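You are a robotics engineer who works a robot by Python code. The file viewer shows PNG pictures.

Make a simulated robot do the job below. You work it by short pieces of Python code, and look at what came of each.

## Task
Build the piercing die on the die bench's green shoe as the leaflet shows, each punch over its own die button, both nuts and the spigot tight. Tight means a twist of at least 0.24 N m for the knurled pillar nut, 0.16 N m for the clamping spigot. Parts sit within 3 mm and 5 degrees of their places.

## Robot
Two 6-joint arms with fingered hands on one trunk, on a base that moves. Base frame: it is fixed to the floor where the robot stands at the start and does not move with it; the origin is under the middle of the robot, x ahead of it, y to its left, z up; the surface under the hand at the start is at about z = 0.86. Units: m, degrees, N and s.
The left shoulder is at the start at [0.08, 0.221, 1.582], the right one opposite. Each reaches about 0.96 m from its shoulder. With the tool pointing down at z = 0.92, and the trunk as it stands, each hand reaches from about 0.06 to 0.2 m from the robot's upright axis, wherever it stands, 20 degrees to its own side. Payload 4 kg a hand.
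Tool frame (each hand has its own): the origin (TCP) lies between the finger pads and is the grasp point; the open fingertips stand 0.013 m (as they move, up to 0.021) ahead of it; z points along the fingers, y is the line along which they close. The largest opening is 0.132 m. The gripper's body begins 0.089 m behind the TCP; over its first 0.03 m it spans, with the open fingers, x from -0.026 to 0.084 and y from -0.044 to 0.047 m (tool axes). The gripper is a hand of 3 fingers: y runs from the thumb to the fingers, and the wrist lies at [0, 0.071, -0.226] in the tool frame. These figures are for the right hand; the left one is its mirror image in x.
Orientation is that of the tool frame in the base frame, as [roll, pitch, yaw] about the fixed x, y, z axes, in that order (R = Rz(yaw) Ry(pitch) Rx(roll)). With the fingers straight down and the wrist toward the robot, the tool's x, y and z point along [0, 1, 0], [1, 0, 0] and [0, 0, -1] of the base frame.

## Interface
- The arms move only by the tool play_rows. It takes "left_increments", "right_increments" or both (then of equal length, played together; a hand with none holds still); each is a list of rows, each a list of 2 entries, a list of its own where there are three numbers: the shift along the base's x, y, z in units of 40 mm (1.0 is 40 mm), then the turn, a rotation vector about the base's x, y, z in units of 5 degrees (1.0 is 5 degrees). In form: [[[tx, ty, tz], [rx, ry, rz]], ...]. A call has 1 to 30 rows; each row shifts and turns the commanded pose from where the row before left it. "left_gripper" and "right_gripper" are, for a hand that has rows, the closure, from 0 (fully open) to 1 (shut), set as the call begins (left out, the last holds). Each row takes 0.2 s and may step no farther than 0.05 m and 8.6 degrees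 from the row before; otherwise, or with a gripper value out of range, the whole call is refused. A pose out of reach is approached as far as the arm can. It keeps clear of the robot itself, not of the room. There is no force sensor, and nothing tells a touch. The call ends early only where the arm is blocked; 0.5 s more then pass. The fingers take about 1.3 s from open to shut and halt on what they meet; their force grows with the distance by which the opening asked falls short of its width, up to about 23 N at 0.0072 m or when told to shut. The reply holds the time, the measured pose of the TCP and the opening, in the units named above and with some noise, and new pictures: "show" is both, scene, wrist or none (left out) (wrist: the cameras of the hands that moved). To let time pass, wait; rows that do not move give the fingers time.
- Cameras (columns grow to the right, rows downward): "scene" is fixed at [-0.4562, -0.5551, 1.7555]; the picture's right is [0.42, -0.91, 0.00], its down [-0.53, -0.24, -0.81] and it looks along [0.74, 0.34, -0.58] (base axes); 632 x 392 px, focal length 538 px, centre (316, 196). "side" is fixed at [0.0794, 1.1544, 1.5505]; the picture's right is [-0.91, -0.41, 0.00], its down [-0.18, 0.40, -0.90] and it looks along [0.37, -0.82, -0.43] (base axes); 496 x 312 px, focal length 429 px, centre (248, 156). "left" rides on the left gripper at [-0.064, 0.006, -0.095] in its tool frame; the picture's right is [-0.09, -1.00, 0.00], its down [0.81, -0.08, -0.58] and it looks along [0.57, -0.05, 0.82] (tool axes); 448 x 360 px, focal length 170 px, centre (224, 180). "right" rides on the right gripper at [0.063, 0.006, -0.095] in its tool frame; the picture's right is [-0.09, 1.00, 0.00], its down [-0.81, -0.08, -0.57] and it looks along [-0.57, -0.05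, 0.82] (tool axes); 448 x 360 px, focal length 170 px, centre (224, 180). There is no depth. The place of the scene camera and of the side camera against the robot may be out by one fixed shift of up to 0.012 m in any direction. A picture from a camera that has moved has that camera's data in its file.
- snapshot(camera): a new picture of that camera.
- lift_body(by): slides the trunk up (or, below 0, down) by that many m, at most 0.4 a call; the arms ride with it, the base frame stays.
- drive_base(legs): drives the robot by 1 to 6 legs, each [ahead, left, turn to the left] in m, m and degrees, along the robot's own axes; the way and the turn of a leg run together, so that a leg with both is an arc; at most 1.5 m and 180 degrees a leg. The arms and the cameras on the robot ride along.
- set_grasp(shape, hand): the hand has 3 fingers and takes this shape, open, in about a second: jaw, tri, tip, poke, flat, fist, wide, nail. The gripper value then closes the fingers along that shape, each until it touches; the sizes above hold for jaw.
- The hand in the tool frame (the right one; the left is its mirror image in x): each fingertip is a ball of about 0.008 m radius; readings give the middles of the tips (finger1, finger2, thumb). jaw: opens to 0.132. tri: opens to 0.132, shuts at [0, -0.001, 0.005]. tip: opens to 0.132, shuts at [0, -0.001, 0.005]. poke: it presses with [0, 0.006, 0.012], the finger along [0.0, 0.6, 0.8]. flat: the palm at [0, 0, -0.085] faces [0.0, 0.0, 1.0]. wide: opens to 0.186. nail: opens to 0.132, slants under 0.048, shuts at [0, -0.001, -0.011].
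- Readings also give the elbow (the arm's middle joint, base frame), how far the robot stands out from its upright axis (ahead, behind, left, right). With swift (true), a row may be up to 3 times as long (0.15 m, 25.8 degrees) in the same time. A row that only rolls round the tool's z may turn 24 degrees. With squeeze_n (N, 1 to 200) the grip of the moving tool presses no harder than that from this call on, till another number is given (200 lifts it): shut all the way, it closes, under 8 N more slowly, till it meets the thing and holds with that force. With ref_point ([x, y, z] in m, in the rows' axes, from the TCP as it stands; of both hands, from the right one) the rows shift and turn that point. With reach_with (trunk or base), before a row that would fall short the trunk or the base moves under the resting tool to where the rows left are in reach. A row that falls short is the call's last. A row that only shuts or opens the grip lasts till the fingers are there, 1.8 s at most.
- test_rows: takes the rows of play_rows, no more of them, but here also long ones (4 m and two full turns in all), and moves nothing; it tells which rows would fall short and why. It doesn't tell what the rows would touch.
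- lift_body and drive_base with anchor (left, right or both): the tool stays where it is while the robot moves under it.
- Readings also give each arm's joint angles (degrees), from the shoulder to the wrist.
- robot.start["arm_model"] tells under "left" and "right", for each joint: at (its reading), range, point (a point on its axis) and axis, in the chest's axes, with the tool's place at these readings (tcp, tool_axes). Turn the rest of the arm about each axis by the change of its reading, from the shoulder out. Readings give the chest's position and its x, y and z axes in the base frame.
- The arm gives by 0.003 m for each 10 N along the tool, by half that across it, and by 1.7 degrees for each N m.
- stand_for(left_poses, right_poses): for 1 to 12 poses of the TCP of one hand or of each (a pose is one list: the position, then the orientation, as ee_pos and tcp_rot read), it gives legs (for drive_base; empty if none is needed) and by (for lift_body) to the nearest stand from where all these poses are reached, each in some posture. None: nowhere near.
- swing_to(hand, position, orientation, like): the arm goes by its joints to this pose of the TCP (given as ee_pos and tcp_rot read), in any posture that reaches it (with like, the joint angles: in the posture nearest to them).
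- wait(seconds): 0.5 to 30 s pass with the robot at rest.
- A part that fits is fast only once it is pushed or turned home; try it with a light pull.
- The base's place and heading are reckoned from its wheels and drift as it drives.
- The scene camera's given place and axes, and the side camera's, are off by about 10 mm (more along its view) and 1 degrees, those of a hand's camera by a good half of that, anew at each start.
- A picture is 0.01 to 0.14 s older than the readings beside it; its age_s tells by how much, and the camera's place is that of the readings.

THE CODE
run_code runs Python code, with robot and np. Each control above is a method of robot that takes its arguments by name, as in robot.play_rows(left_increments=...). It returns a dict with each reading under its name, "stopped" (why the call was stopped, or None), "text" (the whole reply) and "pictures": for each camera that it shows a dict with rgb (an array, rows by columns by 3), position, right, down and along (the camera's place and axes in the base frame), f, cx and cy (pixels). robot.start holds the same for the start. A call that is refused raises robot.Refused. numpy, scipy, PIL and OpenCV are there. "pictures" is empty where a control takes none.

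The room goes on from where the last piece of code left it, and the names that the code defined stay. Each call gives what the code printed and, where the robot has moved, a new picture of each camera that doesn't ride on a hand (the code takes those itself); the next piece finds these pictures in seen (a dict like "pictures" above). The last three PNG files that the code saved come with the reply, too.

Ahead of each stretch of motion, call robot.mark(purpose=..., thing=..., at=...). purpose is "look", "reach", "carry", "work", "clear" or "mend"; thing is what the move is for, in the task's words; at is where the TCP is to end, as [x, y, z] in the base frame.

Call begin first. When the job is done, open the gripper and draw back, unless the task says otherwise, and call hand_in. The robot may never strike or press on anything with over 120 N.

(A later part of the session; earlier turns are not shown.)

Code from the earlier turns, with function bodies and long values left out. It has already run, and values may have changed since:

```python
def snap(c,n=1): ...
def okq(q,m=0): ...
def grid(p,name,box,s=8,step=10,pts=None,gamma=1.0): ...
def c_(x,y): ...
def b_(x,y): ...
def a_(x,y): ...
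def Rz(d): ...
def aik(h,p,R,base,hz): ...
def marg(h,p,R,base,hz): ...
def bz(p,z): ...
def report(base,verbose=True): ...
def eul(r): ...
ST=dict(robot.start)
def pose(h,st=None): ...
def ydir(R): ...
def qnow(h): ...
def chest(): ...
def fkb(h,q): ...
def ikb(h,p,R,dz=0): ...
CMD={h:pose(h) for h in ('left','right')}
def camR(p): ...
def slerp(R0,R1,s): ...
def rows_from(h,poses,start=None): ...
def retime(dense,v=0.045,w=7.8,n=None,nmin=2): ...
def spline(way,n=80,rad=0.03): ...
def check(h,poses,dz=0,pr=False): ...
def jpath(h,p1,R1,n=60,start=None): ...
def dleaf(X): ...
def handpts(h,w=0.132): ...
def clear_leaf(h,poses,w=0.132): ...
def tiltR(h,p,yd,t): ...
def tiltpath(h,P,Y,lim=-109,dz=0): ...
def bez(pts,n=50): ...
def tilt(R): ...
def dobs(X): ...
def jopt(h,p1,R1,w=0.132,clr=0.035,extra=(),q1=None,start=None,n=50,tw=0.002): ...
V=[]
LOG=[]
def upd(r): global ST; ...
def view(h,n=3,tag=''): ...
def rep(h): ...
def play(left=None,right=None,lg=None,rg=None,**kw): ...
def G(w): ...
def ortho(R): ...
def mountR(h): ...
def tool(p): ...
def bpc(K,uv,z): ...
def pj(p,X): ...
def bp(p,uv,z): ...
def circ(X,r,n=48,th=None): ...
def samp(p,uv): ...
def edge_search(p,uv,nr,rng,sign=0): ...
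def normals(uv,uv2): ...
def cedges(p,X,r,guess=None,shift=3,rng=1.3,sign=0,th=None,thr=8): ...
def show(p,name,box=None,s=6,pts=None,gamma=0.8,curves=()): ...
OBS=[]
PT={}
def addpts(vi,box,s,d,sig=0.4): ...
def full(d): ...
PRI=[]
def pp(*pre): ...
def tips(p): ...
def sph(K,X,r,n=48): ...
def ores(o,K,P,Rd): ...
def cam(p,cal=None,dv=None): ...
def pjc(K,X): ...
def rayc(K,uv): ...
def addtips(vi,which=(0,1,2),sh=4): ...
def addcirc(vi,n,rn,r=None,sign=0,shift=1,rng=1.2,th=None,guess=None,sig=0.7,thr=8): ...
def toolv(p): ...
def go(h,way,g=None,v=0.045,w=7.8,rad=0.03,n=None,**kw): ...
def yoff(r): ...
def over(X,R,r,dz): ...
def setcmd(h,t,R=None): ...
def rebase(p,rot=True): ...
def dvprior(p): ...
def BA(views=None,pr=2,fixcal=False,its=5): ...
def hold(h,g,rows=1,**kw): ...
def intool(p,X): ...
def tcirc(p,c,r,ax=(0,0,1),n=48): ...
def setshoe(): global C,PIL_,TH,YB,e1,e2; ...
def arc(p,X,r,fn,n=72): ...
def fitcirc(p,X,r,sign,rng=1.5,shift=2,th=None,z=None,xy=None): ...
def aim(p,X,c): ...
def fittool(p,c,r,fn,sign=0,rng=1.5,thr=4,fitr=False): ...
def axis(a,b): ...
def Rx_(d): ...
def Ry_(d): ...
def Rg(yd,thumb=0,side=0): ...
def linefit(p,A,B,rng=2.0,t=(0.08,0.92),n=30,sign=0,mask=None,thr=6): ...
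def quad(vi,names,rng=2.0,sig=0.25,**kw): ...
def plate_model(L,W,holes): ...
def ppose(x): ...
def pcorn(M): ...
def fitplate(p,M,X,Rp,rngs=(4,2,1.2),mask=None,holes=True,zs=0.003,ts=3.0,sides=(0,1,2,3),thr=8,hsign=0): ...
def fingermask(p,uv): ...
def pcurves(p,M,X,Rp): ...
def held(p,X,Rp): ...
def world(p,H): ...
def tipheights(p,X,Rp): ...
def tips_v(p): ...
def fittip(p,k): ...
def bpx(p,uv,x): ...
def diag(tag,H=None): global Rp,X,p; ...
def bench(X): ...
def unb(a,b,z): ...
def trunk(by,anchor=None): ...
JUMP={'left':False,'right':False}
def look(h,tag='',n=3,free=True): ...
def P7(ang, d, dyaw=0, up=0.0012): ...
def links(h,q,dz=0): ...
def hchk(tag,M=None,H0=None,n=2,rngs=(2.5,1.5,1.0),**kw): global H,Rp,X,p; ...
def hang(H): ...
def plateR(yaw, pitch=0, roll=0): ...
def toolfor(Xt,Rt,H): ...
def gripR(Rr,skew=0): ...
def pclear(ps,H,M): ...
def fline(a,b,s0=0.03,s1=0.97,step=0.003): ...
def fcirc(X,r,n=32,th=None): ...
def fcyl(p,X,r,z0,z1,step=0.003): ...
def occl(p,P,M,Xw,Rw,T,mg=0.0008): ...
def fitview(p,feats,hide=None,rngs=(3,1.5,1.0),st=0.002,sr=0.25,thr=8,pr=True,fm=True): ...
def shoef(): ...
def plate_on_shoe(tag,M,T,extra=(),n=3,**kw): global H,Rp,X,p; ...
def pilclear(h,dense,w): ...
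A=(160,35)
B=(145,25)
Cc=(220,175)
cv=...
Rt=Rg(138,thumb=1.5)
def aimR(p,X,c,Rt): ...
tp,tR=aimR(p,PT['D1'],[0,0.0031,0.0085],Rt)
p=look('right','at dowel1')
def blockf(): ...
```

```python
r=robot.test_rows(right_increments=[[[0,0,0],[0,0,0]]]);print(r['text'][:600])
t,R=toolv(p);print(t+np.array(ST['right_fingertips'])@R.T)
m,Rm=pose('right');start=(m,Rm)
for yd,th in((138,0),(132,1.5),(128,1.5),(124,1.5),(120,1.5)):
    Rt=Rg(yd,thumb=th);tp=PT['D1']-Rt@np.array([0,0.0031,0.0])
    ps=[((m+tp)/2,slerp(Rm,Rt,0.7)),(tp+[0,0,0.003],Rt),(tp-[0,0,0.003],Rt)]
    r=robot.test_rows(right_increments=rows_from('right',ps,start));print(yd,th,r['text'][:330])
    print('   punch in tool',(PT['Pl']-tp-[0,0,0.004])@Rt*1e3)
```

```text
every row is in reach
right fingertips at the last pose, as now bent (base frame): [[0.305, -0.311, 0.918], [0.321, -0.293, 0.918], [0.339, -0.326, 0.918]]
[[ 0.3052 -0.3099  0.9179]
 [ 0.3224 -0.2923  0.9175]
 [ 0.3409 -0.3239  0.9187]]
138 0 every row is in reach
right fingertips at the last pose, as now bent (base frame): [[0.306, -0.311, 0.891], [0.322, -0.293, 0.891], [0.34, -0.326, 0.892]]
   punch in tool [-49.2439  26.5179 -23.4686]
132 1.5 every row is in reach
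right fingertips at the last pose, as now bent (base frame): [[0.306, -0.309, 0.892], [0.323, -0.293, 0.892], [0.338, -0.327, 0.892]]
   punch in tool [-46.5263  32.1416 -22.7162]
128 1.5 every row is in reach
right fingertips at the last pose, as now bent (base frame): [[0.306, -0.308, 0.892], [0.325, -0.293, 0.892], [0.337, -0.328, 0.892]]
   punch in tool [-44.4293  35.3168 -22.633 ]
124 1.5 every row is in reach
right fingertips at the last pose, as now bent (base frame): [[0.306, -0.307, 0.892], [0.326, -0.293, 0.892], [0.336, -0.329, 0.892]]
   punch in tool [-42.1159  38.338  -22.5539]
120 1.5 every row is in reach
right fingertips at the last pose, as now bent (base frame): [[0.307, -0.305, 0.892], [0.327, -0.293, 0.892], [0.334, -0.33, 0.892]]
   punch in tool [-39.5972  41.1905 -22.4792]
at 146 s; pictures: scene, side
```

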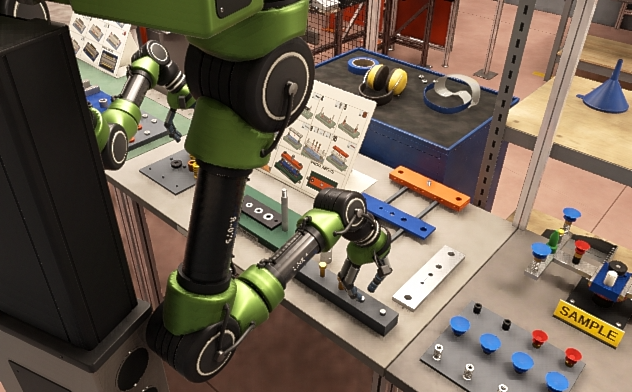

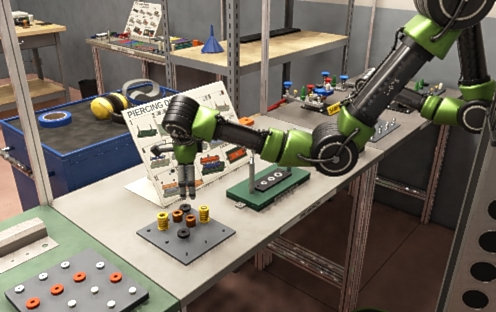

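```python
def upd(r):
    global ST
    ST={k:v for k,v in r.items() if k!='pictures'};LOG.append(ST)
    if r.get('stopped'):print('STOPPED:',r['stopped'])
    for k,v in ST.items():
        if 'reach' in k or 'block' in k or 'back' in k or 'short' in k:print('!!',k,v)
def play(left=None,right=None,lg=None,rg=None,**kw):
    a={}
    for h,ps,g in(('left',left,lg),('right',right,rg)):
        if ps is not None:
            a[h+'_increments']=rows_from(h,ps)
            if g is not None:a[h+'_gripper']=float(g)
    r=robot.play_rows(**a,**kw);upd(r)
    short=bool(r.get('stopped')) or any('out of reach' in k for k in r)
    for h,ps in(('left',left),('right',right)):
        if ps is not None:
            CMD[h]=ps[-1];rep(h)
            if short:CMD[h]=pose(h);JUMP[h]=True
    if short:raise RuntimeError('call ended short; CMD reset to the reading')
    return r
def reach_ok(h,ps):
    r=robot.test_rows(**{h+'_increments':rows_from(h,ps)});ok=r['text'].startswith('every row is in reach')
    if not ok:print(r['text'][:500])
    return ok
p=V[73];t,R=toolv(p);CMD['right']=(t.copy(),R.copy());JUMP['right']=True;V[73]['free']=False
Rt=Rg(131,thumb=1.5)
tp,tR=aimR(p,PT['D1'],[0,0.0031,0.0052],Rt)
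c0,R0=CMD['right']
ps=[(c0+(tp-c0)*[a,a,b],slerp(R0,tR,a)) for a,b in((0.5,0.12),(0.95,0.4),(1,0.72),(1,0.92),(1,1))]
if reach_ok('right',ps):
    play(right=ps)
    p=look('right','at dowel1 low',free=False)
    e=fitview(p,blockf()+[fcirc(PT['D2'],0.0056),fcirc(PT['D1'],0.0057)])
    print(intool(p,PT['D1'])*1e3,toolv(p)[0],ST['right_fingertips'],tips_v(p)[:,2]-0.892)
    show(p,'a.png',(170,120,290,220),8,curves=[pj(p,circ(PT[n]-[0,0,h],0.0062)) for h in(0,0.008) for n in('D1',)])
```

```text
right t=147.4 pos [ 0.3261 -0.3169  0.9066] err mm [-0.1 -2.8  1.3] deg [ 0.05 -0.36 -0.1 ] w 0.0188 q [  13.2  -27.3  125.8  -23.2  -67.1 -141.1] chest z 1.4722
view 74 right tool [ 0.3265 -0.3164  0.9069] ydir 130.90 tilt 1.29 off cmd mm [ 0.26 -2.23  1.55] deg [-0.01 -0.36 -0.1 ]
fitview d mm [-0.14  1.26 -0.76] +- [0.4  0.41 0.26] deg [-0.02 -0.06 -0.  ] | per feat (n,mean,med): [(57, 0.04, 0.11), (21, -0.04, 0.01), (15, -0.03, 0.11), (32, -0.2, 0.44), (32, -0.03, 0.24)]
[-0.4542  4.0145  6.0288] [ 0.3264 -0.3151  0.9061] [[0.0124, 0.0176, 0.0053], [-0.0122, 0.0165, 0.0056], [-0.001, -0.0183, 0.0035]] [0.0091 0.009  0.0103]
at 147 s; pictures: scene, side, a.png
```

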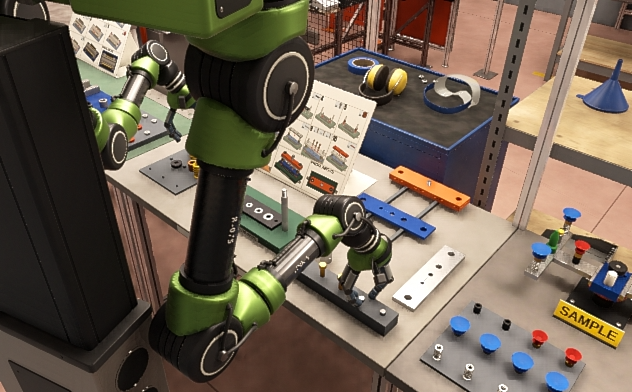

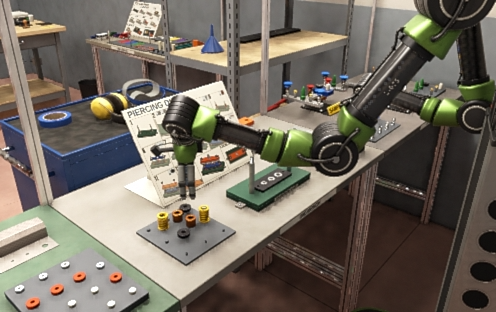

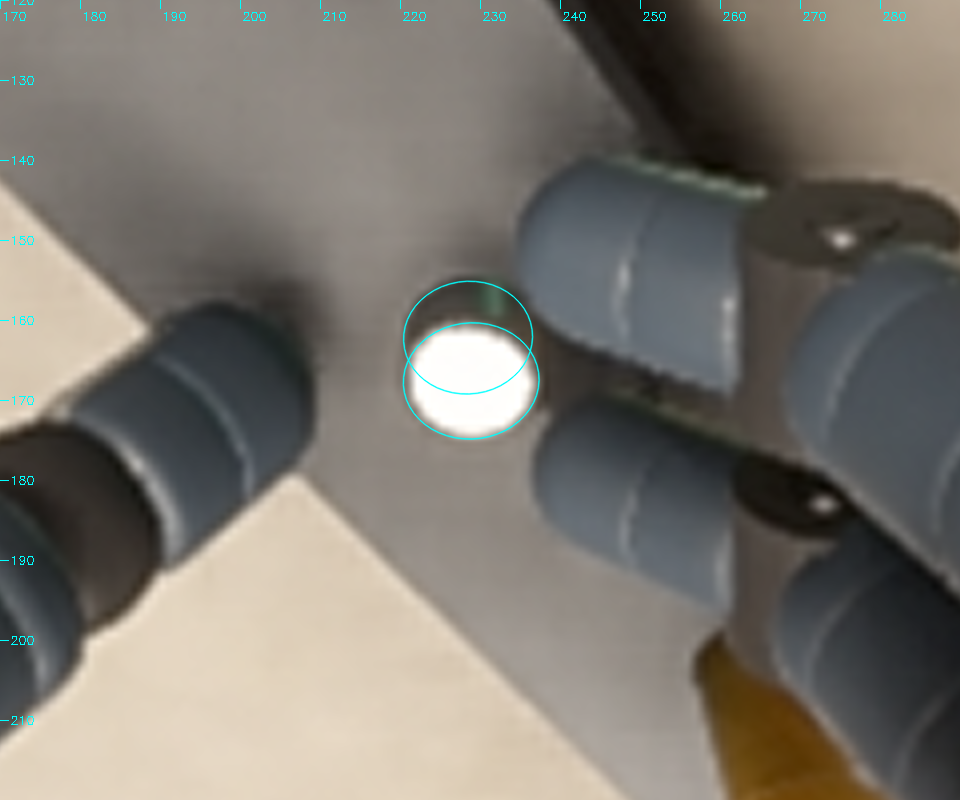

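```python
c0,R0=CMD['right'];sh=R0@np.array([-0.0004,0.0005,0]);sh[2]=0
play(right=[(c0+sh-[0,0,d],R0) for d in(0.001,0.0011,0.0011,0.0011,0.0025,0.004)],rg=1.0,squeeze_n=3.5)
p=look('right','dowel1 grip',free=False)
e=fitview(p,blockf()+[fcirc(PT['D2'],0.0056)])
print(intool(p,PT['D1'])*1e3,toolv(p)[0],ST['right_fingertips'],tips_v(p)[:,2]-0.892,[np.round(fittip(p,k)*1e3,1).tolist() for k in range(3)])
show(p,'a.png',(170,120,290,220),8,curves=[pj(p,circ(PT[n]-[0,0,h],0.0062)) for h in(0,0.008) for n in('D1',)])
```

```text
right t=148.8 pos [ 0.3252 -0.3161  0.9057] err mm [-1.  -2.6  4.4] deg [-0.17 -0.41 -0.  ] w 0.0058 q [  13.   -27.3  125.6  -23.5  -66.9 -140.6] chest z 1.4713
view 75 right tool [ 0.3264 -0.3156  0.9054] ydir 130.95 tilt 1.06 off cmd mm [ 0.19 -2.06  4.05] deg [-0.21 -0.46 -0.06]
fitview d mm [ 0.24  0.95 -0.17] +- [0.41 0.41 0.35] deg [ 0.04 -0.04 -0.05] | per feat (n,mean,med): [(52, -0.02, 0.03), (22, -0.01, 0.01), (15, -0.04, 0.02), (32, -0.15, 0.31)]
[0.119  3.8201 5.1276] [ 0.3267 -0.3146  0.9053] [[0.012, 0.0081, 0.0049], [-0.012, 0.0099, 0.0051], [0.0005, -0.0107, 0.0034]] [0.0084 0.0084 0.0097] [[7.0, 4.5], [9.8, 5.0], [-10.3, 5.9]]
at 149 s; pictures: scene, side, a.png
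```

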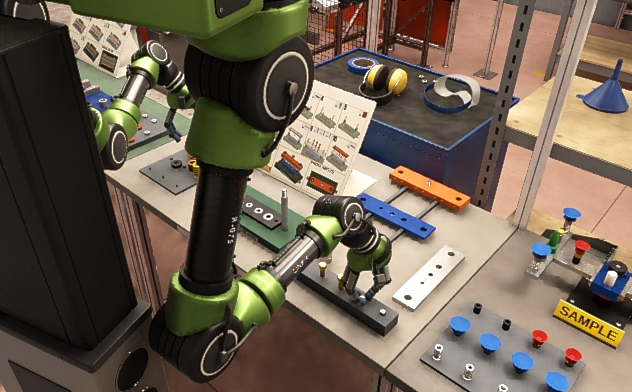

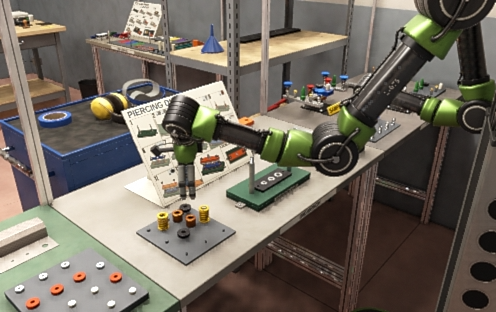

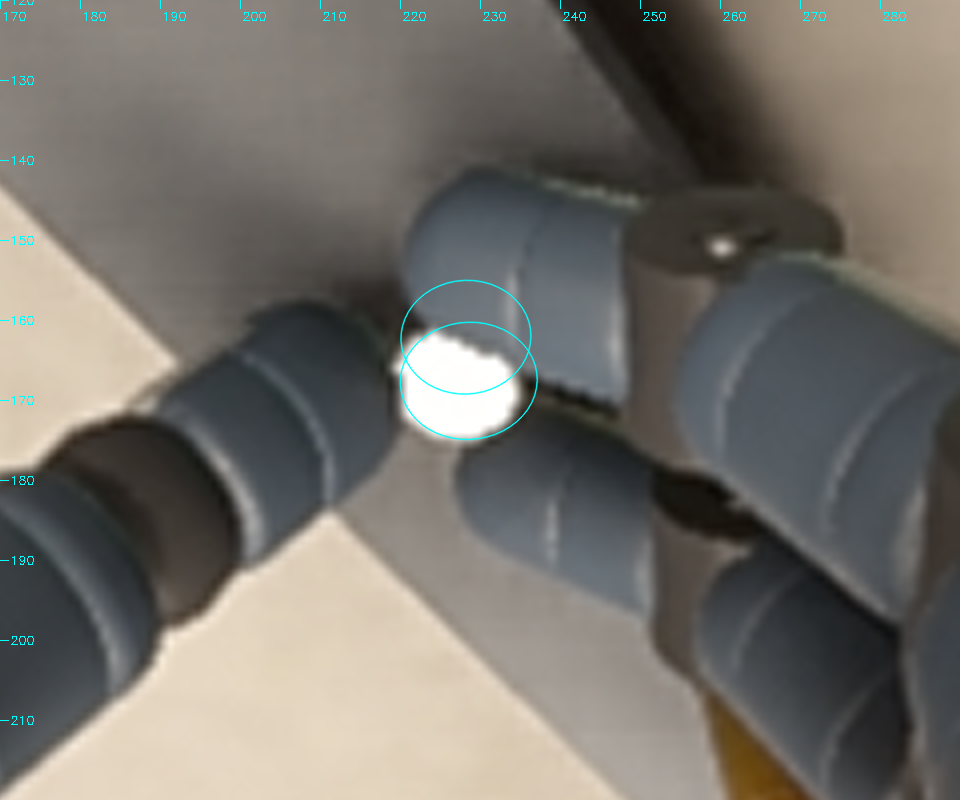

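```python
c0,R0=CMD['right']
robot.mark(purpose='carry',thing='first dowel',at=[float(PT['DL'][0]),float(PT['DL'][1]),0.92])
play(right=[(c0+[0,0,d],R0) for d in(0.003,0.007,0.015,0.023,0.031,0.037)])
p=look('right','dowel1 lifted')
e=fitview(p,blockf()+[fcirc(PT['D2'],0.0056)])
print(toolv(p)[0],ST['right_fingertips'])
show(p,'a.png',(170,110,290,210),8,curves=[tcirc(p,[0,0.0025,z],r) for z,r in((0.005,0.0062),(0.013,0.0062),(0.035,0.004))],gamma=0.6)
a=snap('scene',4);show(a,'sc.png',(325,265,395,325),14)
```

```text
right t=150.6 pos [ 0.3254 -0.3152  0.938 ] err mm [-0.8 -1.7 -0.3] deg [ 0.06 -0.22 -0.  ] w 0.0 q [  13.   -26.8  130.8  -22.5  -72.3 -143.2] chest z 1.4719
view 76 right tool [ 0.3261 -0.3151  0.9382] ydir 130.99 tilt 1.45 off cmd mm [-0.12 -1.62 -0.11] deg [ 0.07 -0.18 -0.01]
fitview d mm [ 0.33  0.76 -0.83] +- [0.54 0.56 0.47] deg [ 0.08 -0.05 -0.09] | per feat (n,mean,med): [(27, 0.0, 0.0), (29, -0.0, 0.0), (14, -0.08, 0.06), (32, -0.08, 0.24)]
[ 0.3266 -0.3143  0.9375] [[0.0119, 0.0029, 0.0048], [-0.0116, 0.0038, 0.0056], [0.0001, -0.0062, 0.0028]]
at 152 s; pictures: scene, side, a.png, sc.png
```

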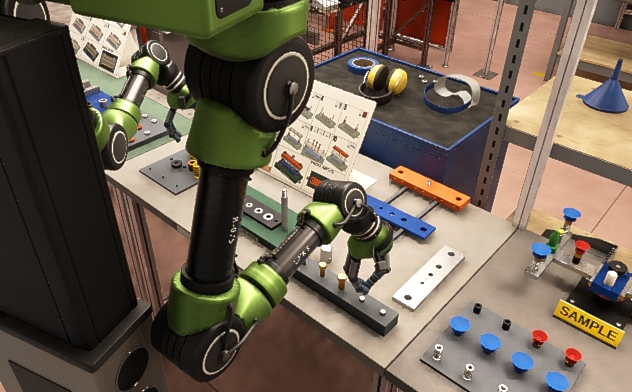

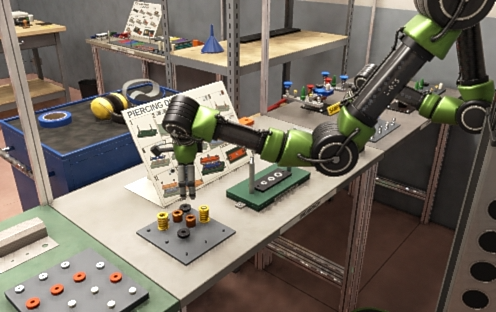

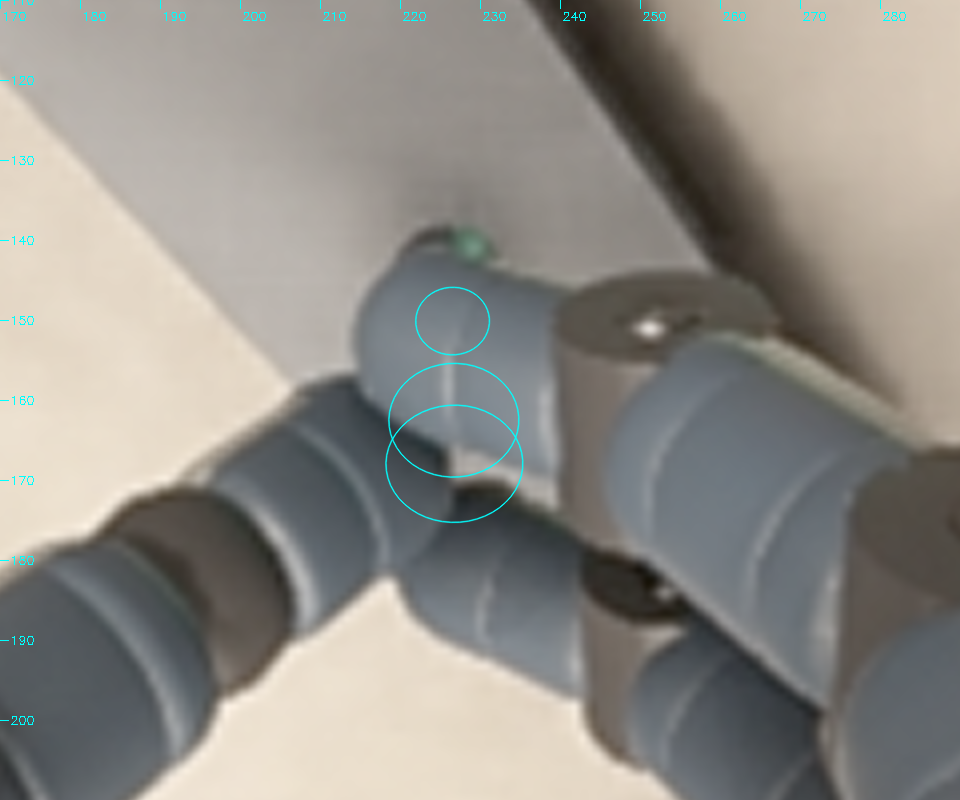

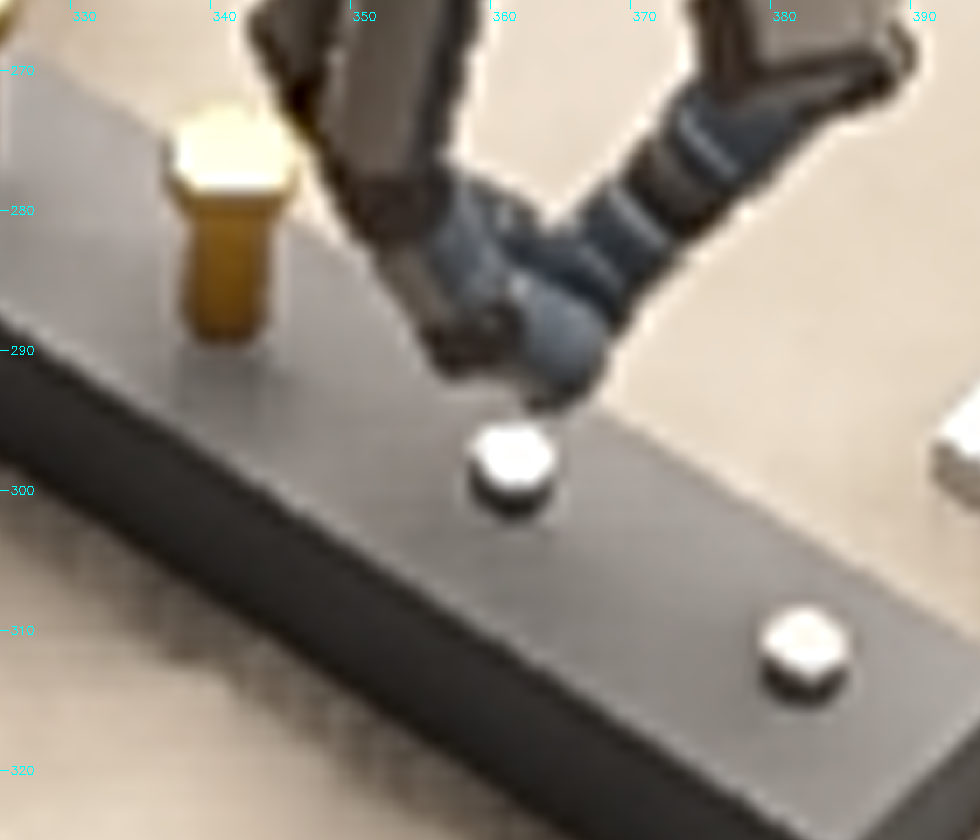

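```python
a=snap('scene',10);show(a,'sc.png',(348,276,378,302),32,gamma=0.7)
show(V[75],'a.png',(180,135,260,200),13,gamma=0.45)
show(V[50],'b.png',(100,130,340,220),5,gamma=0.45)
```

```text
at 155 s; pictures: sc.png, a.png, b.png
```

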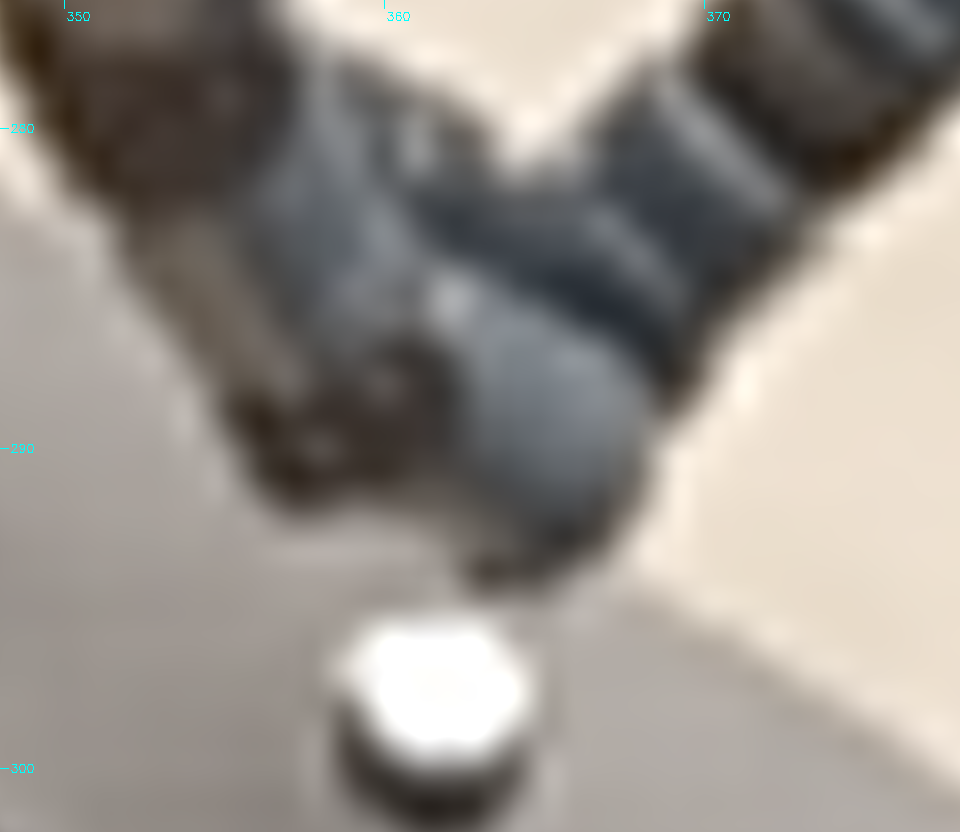

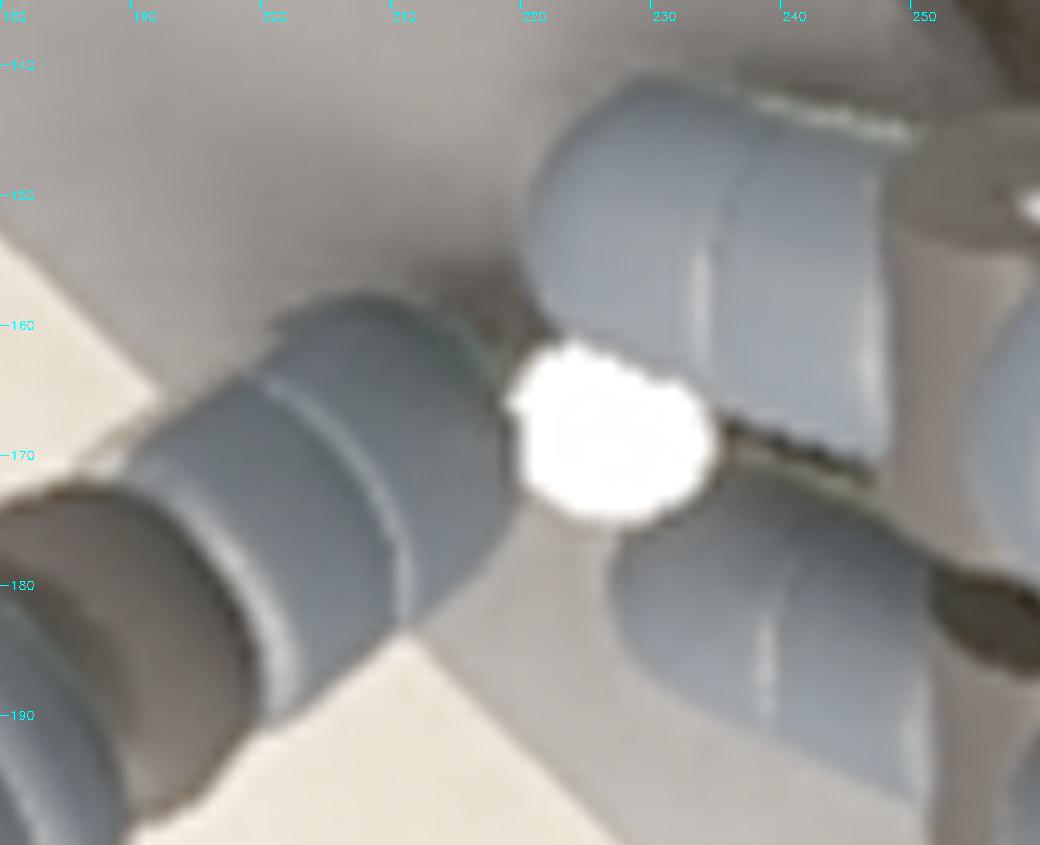

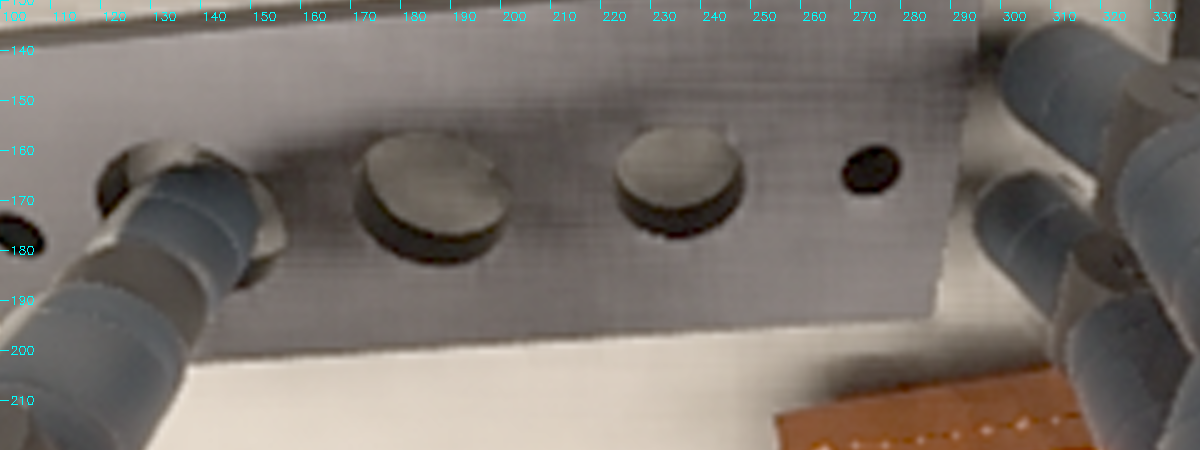

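```python
robot.mark(purpose='mend',thing='first dowel',at=[0.3241,-0.3117,0.889])
upd(robot.set_grasp(shape='nail',hand='right'))
p=V[76]
Rt=Rg(131,thumb=1.5)
tp,tR=aimR(p,PT['D1'],[0,0.003,0.018],Rt)
c0,R0=CMD['right']
play(right=[(c0+(tp-c0)*s,slerp(R0,tR,s)) for s in(0,0,0.1,0.4,0.8,1)],rg=G(0.024),squeeze_n=200)
p=look('right','nail hover')
e=fitview(p,blockf()+[fcirc(PT['D2'],0.0056),fcirc(PT['D1'],0.0057)])
print(intool(p,PT['D1'])*1e3,toolv(p)[0],ST['right_fingertips'],tips_v(p)[:,2]-0.892)
show(p,'a.png',(150,120,320,240),6,curves=[pj(p,circ(PT[n]-[0,0,h],0.0062)) for h in(0,0.008) for n in('D1',)],gamma=0.6)
a=snap('scene',6);show(a,'sc.png',(335,270,395,310),16,gamma=0.7)
```

```text
right t=159.1 pos [ 0.3258 -0.3155  0.9194] err mm [-0.2 -2.   0.4] deg [ 0.14 -0.37 -0.1 ] w 0.0243 q [  13.2  -27.2  127.9  -22.8  -69.3 -142. ] chest z 1.4719
view 77 right tool [ 0.326  -0.3157  0.9192] ydir 130.92 tilt 1.38 off cmd mm [ 0.01 -2.18  0.24] deg [ 0.13 -0.4  -0.19]
fitview d mm [ 0.13  0.94 -0.46] +- [0.47 0.47 0.31] deg [ 0.04 -0.09 -0.02] | per feat (n,mean,med): [(74, 0.03, 0.04), (27, 0.04, 0.02), (13, -0.05, 0.11), (32, -0.19, 0.4), (25, 0.12, 0.58)]
[-0.2122  3.2596 18.7286] [ 0.3263 -0.3147  0.9188] [[0.0118, 0.0203, -0.0104], [-0.0127, 0.0196, -0.0112], [-0.0006, -0.0211, -0.0121]] [0.0377 0.0386 0.0384]
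at 159 s; pictures: scene, side, a.png, sc.png
```

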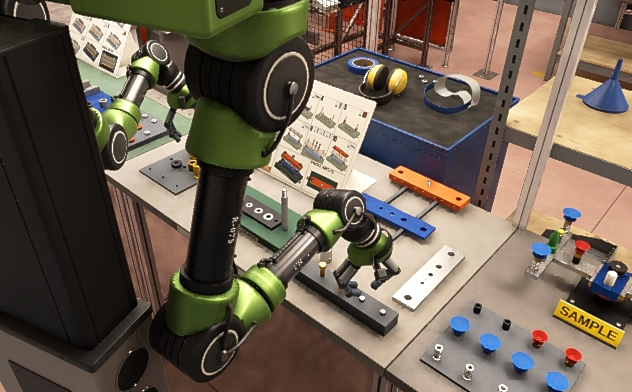

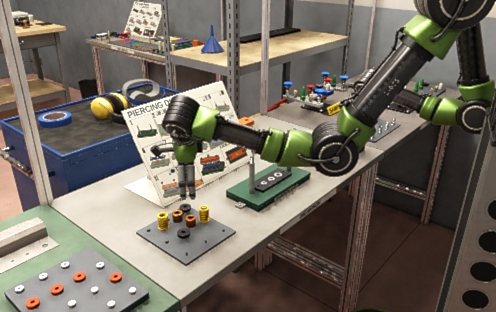

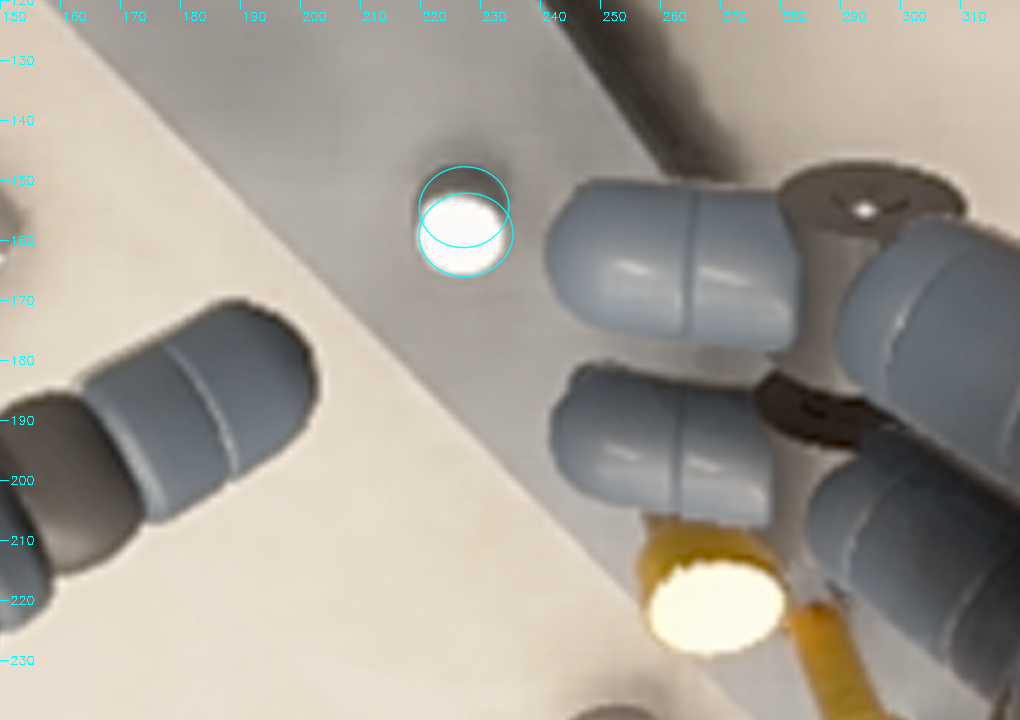

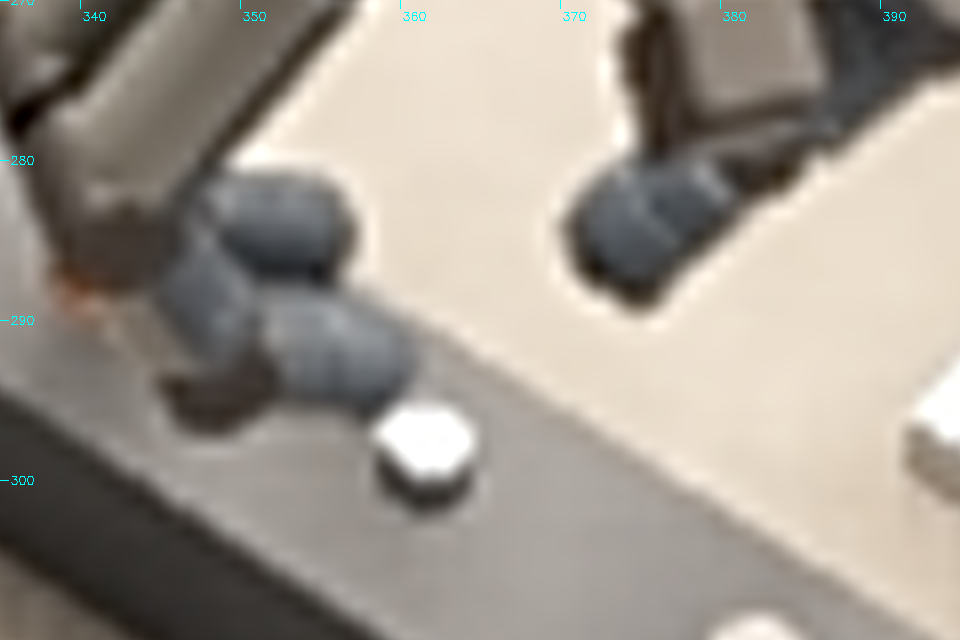

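```python
p=look('right','nail hover b',n=10,free=False);p['dv']=V[77]['dv'].copy()
show(p,'a.png',(232,140,282,210),14,gamma=0.6)
show(p,'b.png',(160,160,215,215),16,gamma=0.5)
t,R=toolv(p);K=cam(p)
def bpt(p,uv,z):
    t,R=toolv(p);K=cam(p);d=R.T@rayc(K,np.array([uv],float))[0];o=R.T@(K[0]-t);return o+d*(z-o[2])/d[2]
for z in(-0.002,-0.004,-0.006):print(bpt(p,(245.5,182),z)*1e3,bpt(p,(252.5,180.5),z)*1e3)
print([np.round(fittip(p,k)*1e3,1).tolist() for k in range(3)])
```

```text
view 78 right tool [ 0.326  -0.3157  0.9192] ydir 130.92 tilt 1.38 off cmd mm [ 0.01 -2.18  0.24] deg [ 0.13 -0.4  -0.19]
[-8.469  15.2289 -2.    ] [-7.5745 20.2012 -2.    ]
[-6.9975 15.0632 -4.    ] [-6.1211 19.9347 -4.    ]
[-5.5261 14.8975 -6.    ] [-4.6678 19.6682 -6.    ]
[[19.9, -10.6], [19.6, -9.9], [-21.5, -10.2]]
at 159 s; pictures: a.png, b.png
```

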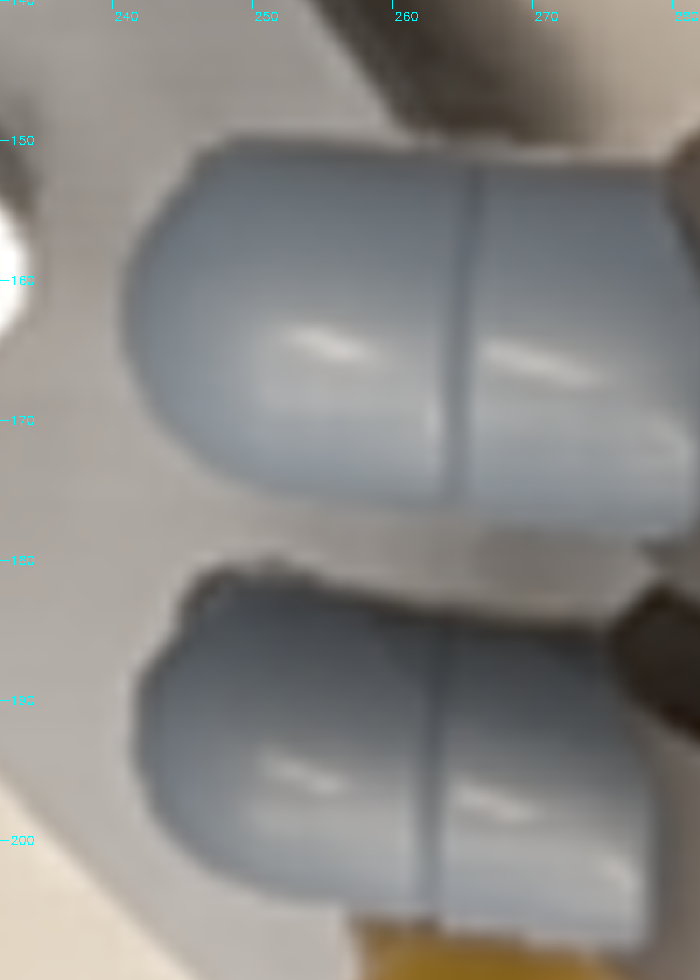

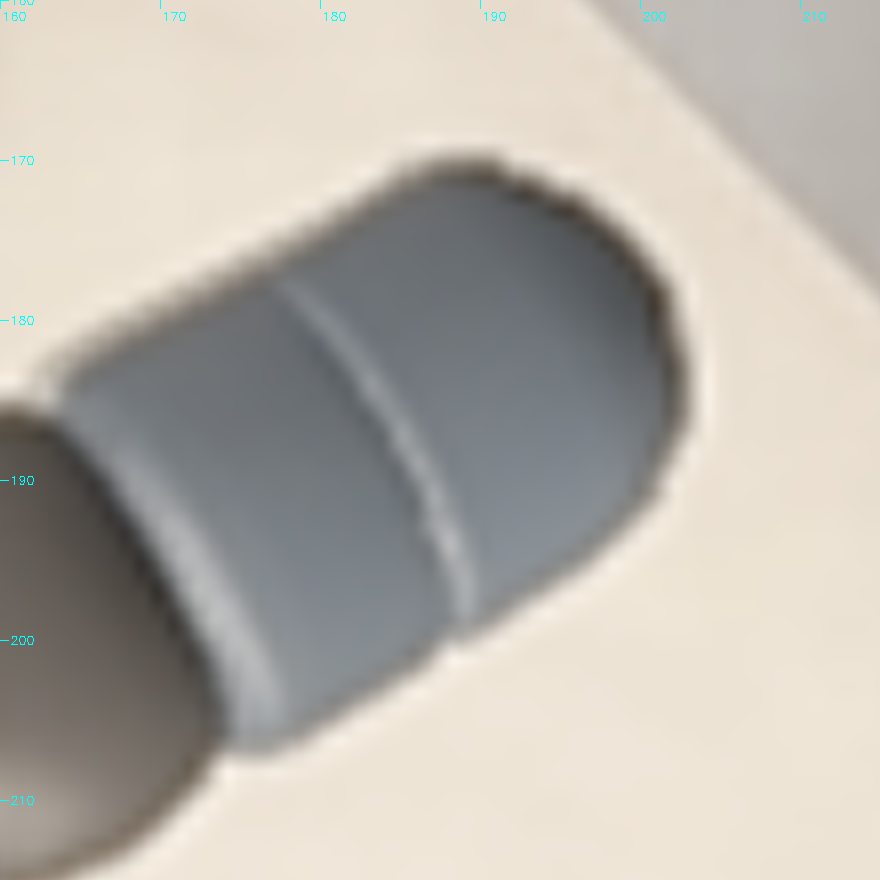

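```python
p=V[77]
Rt=Rg(131,thumb=0.7)
tp,tR=aimR(p,PT['D1'],[0,0.0031,-0.0128],Rt)
go('right',[(tp,tR)],v=0.014)
p=look('right','nail down',free=False)
e=fitview(p,blockf()+[fcirc(PT['D2'],0.0056),fcirc(PT['D1'],0.0057)])
print(intool(p,PT['D1'])*1e3,toolv(p)[0],ST['right_fingertips'],tips_v(p)[:,2]-0.892,[np.round(fittip(p,k)*1e3,1).tolist() for k in range(3)])
show(p,'a.png',(150,120,320,240),6,curves=[pj(p,circ(PT[n]-[0,0,h],0.0062)) for h in(0,0.008) for n in('D1',)],gamma=0.6)
```

```text
right t=160.4 pos [ 0.3256 -0.3147  0.89  ] err mm [-0.1 -2.   2.5] deg [-0.34 -0.67 -0.3 ] w 0.0251 q [  12.   -27.7  123.   -25.5  -64.2 -138.2] chest z 1.4714
view 79 right tool [ 0.3261 -0.3155  0.8907] ydir 130.91 tilt 0.31 off cmd mm [ 0.38 -2.75  3.2 ] deg [-0.27 -0.65 -0.29]
fitview d mm [-0.04  1.33 -1.06] +- [0.33 0.33 0.23] deg [-0.02 -0.05  0.04] | per feat (n,mean,med): [(49, -0.0, 0.01), (21, 0.04, 0.09), (15, -0.01, 0.08), (31, -0.15, 0.36), (22, 0.18, 0.5)]
[ -0.0439   3.2204 -10.538 ] [ 0.3261 -0.3141  0.8897] [[0.0118, 0.0203, -0.0104], [-0.0127, 0.0196, -0.0112], [-0.0008, -0.0208, -0.0127]] [0.0082 0.0089 0.0103] [[19.6, -11.0], [19.6, -10.7], [-21.2, -9.5]]
at 160 s; pictures: scene, side, a.png
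```

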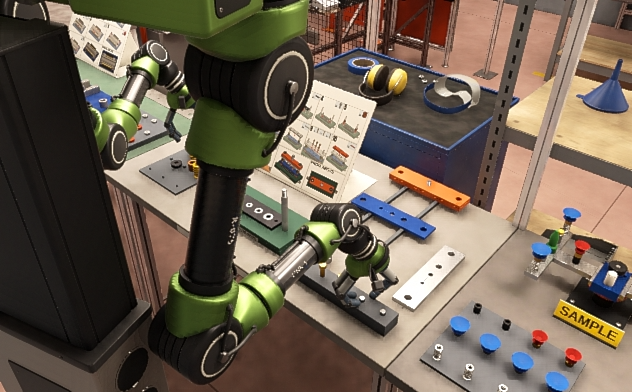

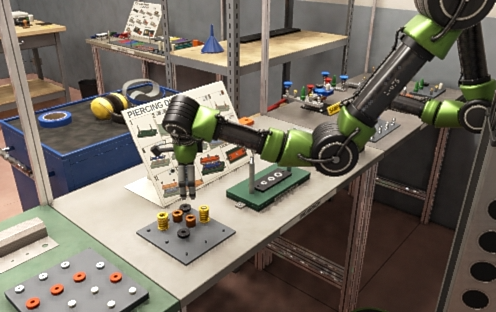

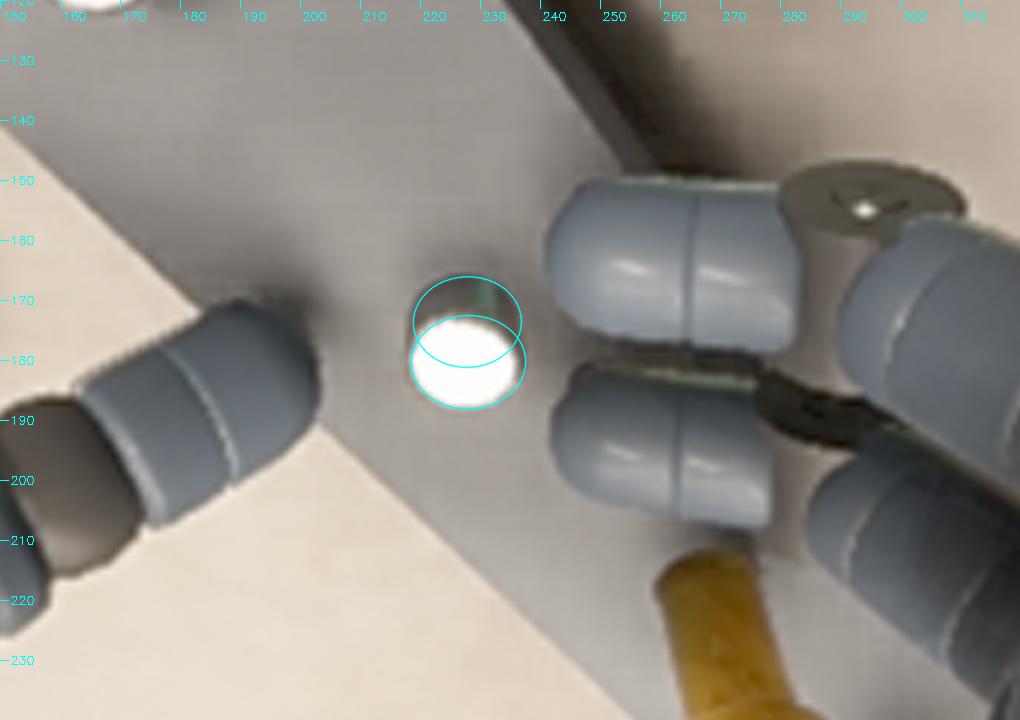

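```python
hold('right',1.0,squeeze_n=5)
p=look('right','nail shut',free=False,n=2)
e=fitview(p,blockf()+[fcirc(PT['D2'],0.0056)])
print(intool(p,PT['D1'])*1e3,toolv(p)[0],ST['right_fingertips'],tips_v(p)[:,2]-0.892,[np.round(fittip(p,k)*1e3,1).tolist() for k in range(3)])
show(p,'a.png',(180,135,290,225),9,curves=[pj(p,circ(PT[n]-[0,0,h],0.0062)) for h in(0,0.008) for n in('D1',)],gamma=0.6)
c0,R0=CMD['right']
play(right=[(c0+[0,0,d],R0) for d in(0.003,0.008,0.0125)])
p=look('right','nail lift',n=2)
e=fitview(p,blockf()+[fcirc(PT['D2'],0.0056)])
print(intool(p,PT['D1'])*1e3,toolv(p)[0],ST['right_fingertips'],[np.round(fittip(p,k)*1e3,1).tolist() for k in range(3)])
show(p,'b.png',(180,135,290,225),9,curves=[pj(p,circ(PT[n]-[0,0,h],0.0062)) for h in(0,0.008) for n in('D1',)],gamma=0.6)
a=snap('scene',3);show(a,'sc.png',(335,275,395,315),16,gamma=0.7)
```

```text
right t=162.0 pos [ 0.326  -0.3142  0.8892] err mm [ 0.3 -1.5  1.7] deg [-0.19 -0.54 -0.2 ] w 0.006 q [  11.9  -27.7  122.9  -25.4  -64.2 -138.1] chest z 1.472
view 80 right tool [ 0.3257 -0.3143  0.8897] ydir 130.98 tilt 0.43 off cmd mm [-0.01 -1.53  2.19] deg [-0.17 -0.56 -0.22]
fitview d mm [ 0.8   0.5  -1.16] +- [0.33 0.32 0.29] deg [-0.01 -0.03 -0.03] | per feat (n,mean,med): [(46, -0.01, 0.11), (22, -0.0, 0.06), (15, -0.02, 0.0), (28, -0.2, 0.32)]
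[  0.5293   3.3029 -11.646 ] [ 0.3266 -0.3138  0.8885] [[0.0118, 0.0084, -0.0121], [-0.0117, 0.009, -0.0115], [0.0002, -0.011, -0.014]] [0.0087 0.0081 0.0105] [[7.8, -11.4], [8.7, -12.1], [-11.3, -10.8]]
right t=163.2 pos [ 0.3245 -0.316   0.9006] err mm [-1.2 -3.3  0.6] deg [-0.11 -0.47 -0.2 ] w 0.0052 q [  12.   -27.7  124.8  -24.9  -66.  -139.3] chest z 1.4721
view 81 right tool [ 0.3255 -0.3152  0.9005] ydir 130.99 tilt 0.60 off cmd mm [-0.26 -2.41  0.49] deg [-0.1  -0.41 -0.21]
fitview d mm [ 0.59  1.21 -0.44] +- [0.39 0.38 0.34] deg [ 0.03 -0.07 -0.02] | per feat (n,mean,med): [(52, -0.01, 0.1), (24, -0.02, 0.01), (15, -0.03, 0.13), (32, -0.14, 0.37)]
[ 0.1243  3.0379 -0.0685] [ 0.3262 -0.3139  0.9001] [[0.0124, 0.0084, -0.0111], [-0.0117, 0.009, -0.0115], [0.0004, -0.011, -0.0129]] [[7.6, -11.4], [8.3, -11.0], [-11.7, -10.8]]
at 163 s; pictures: scene, side, a.png, b.png, sc.png
```

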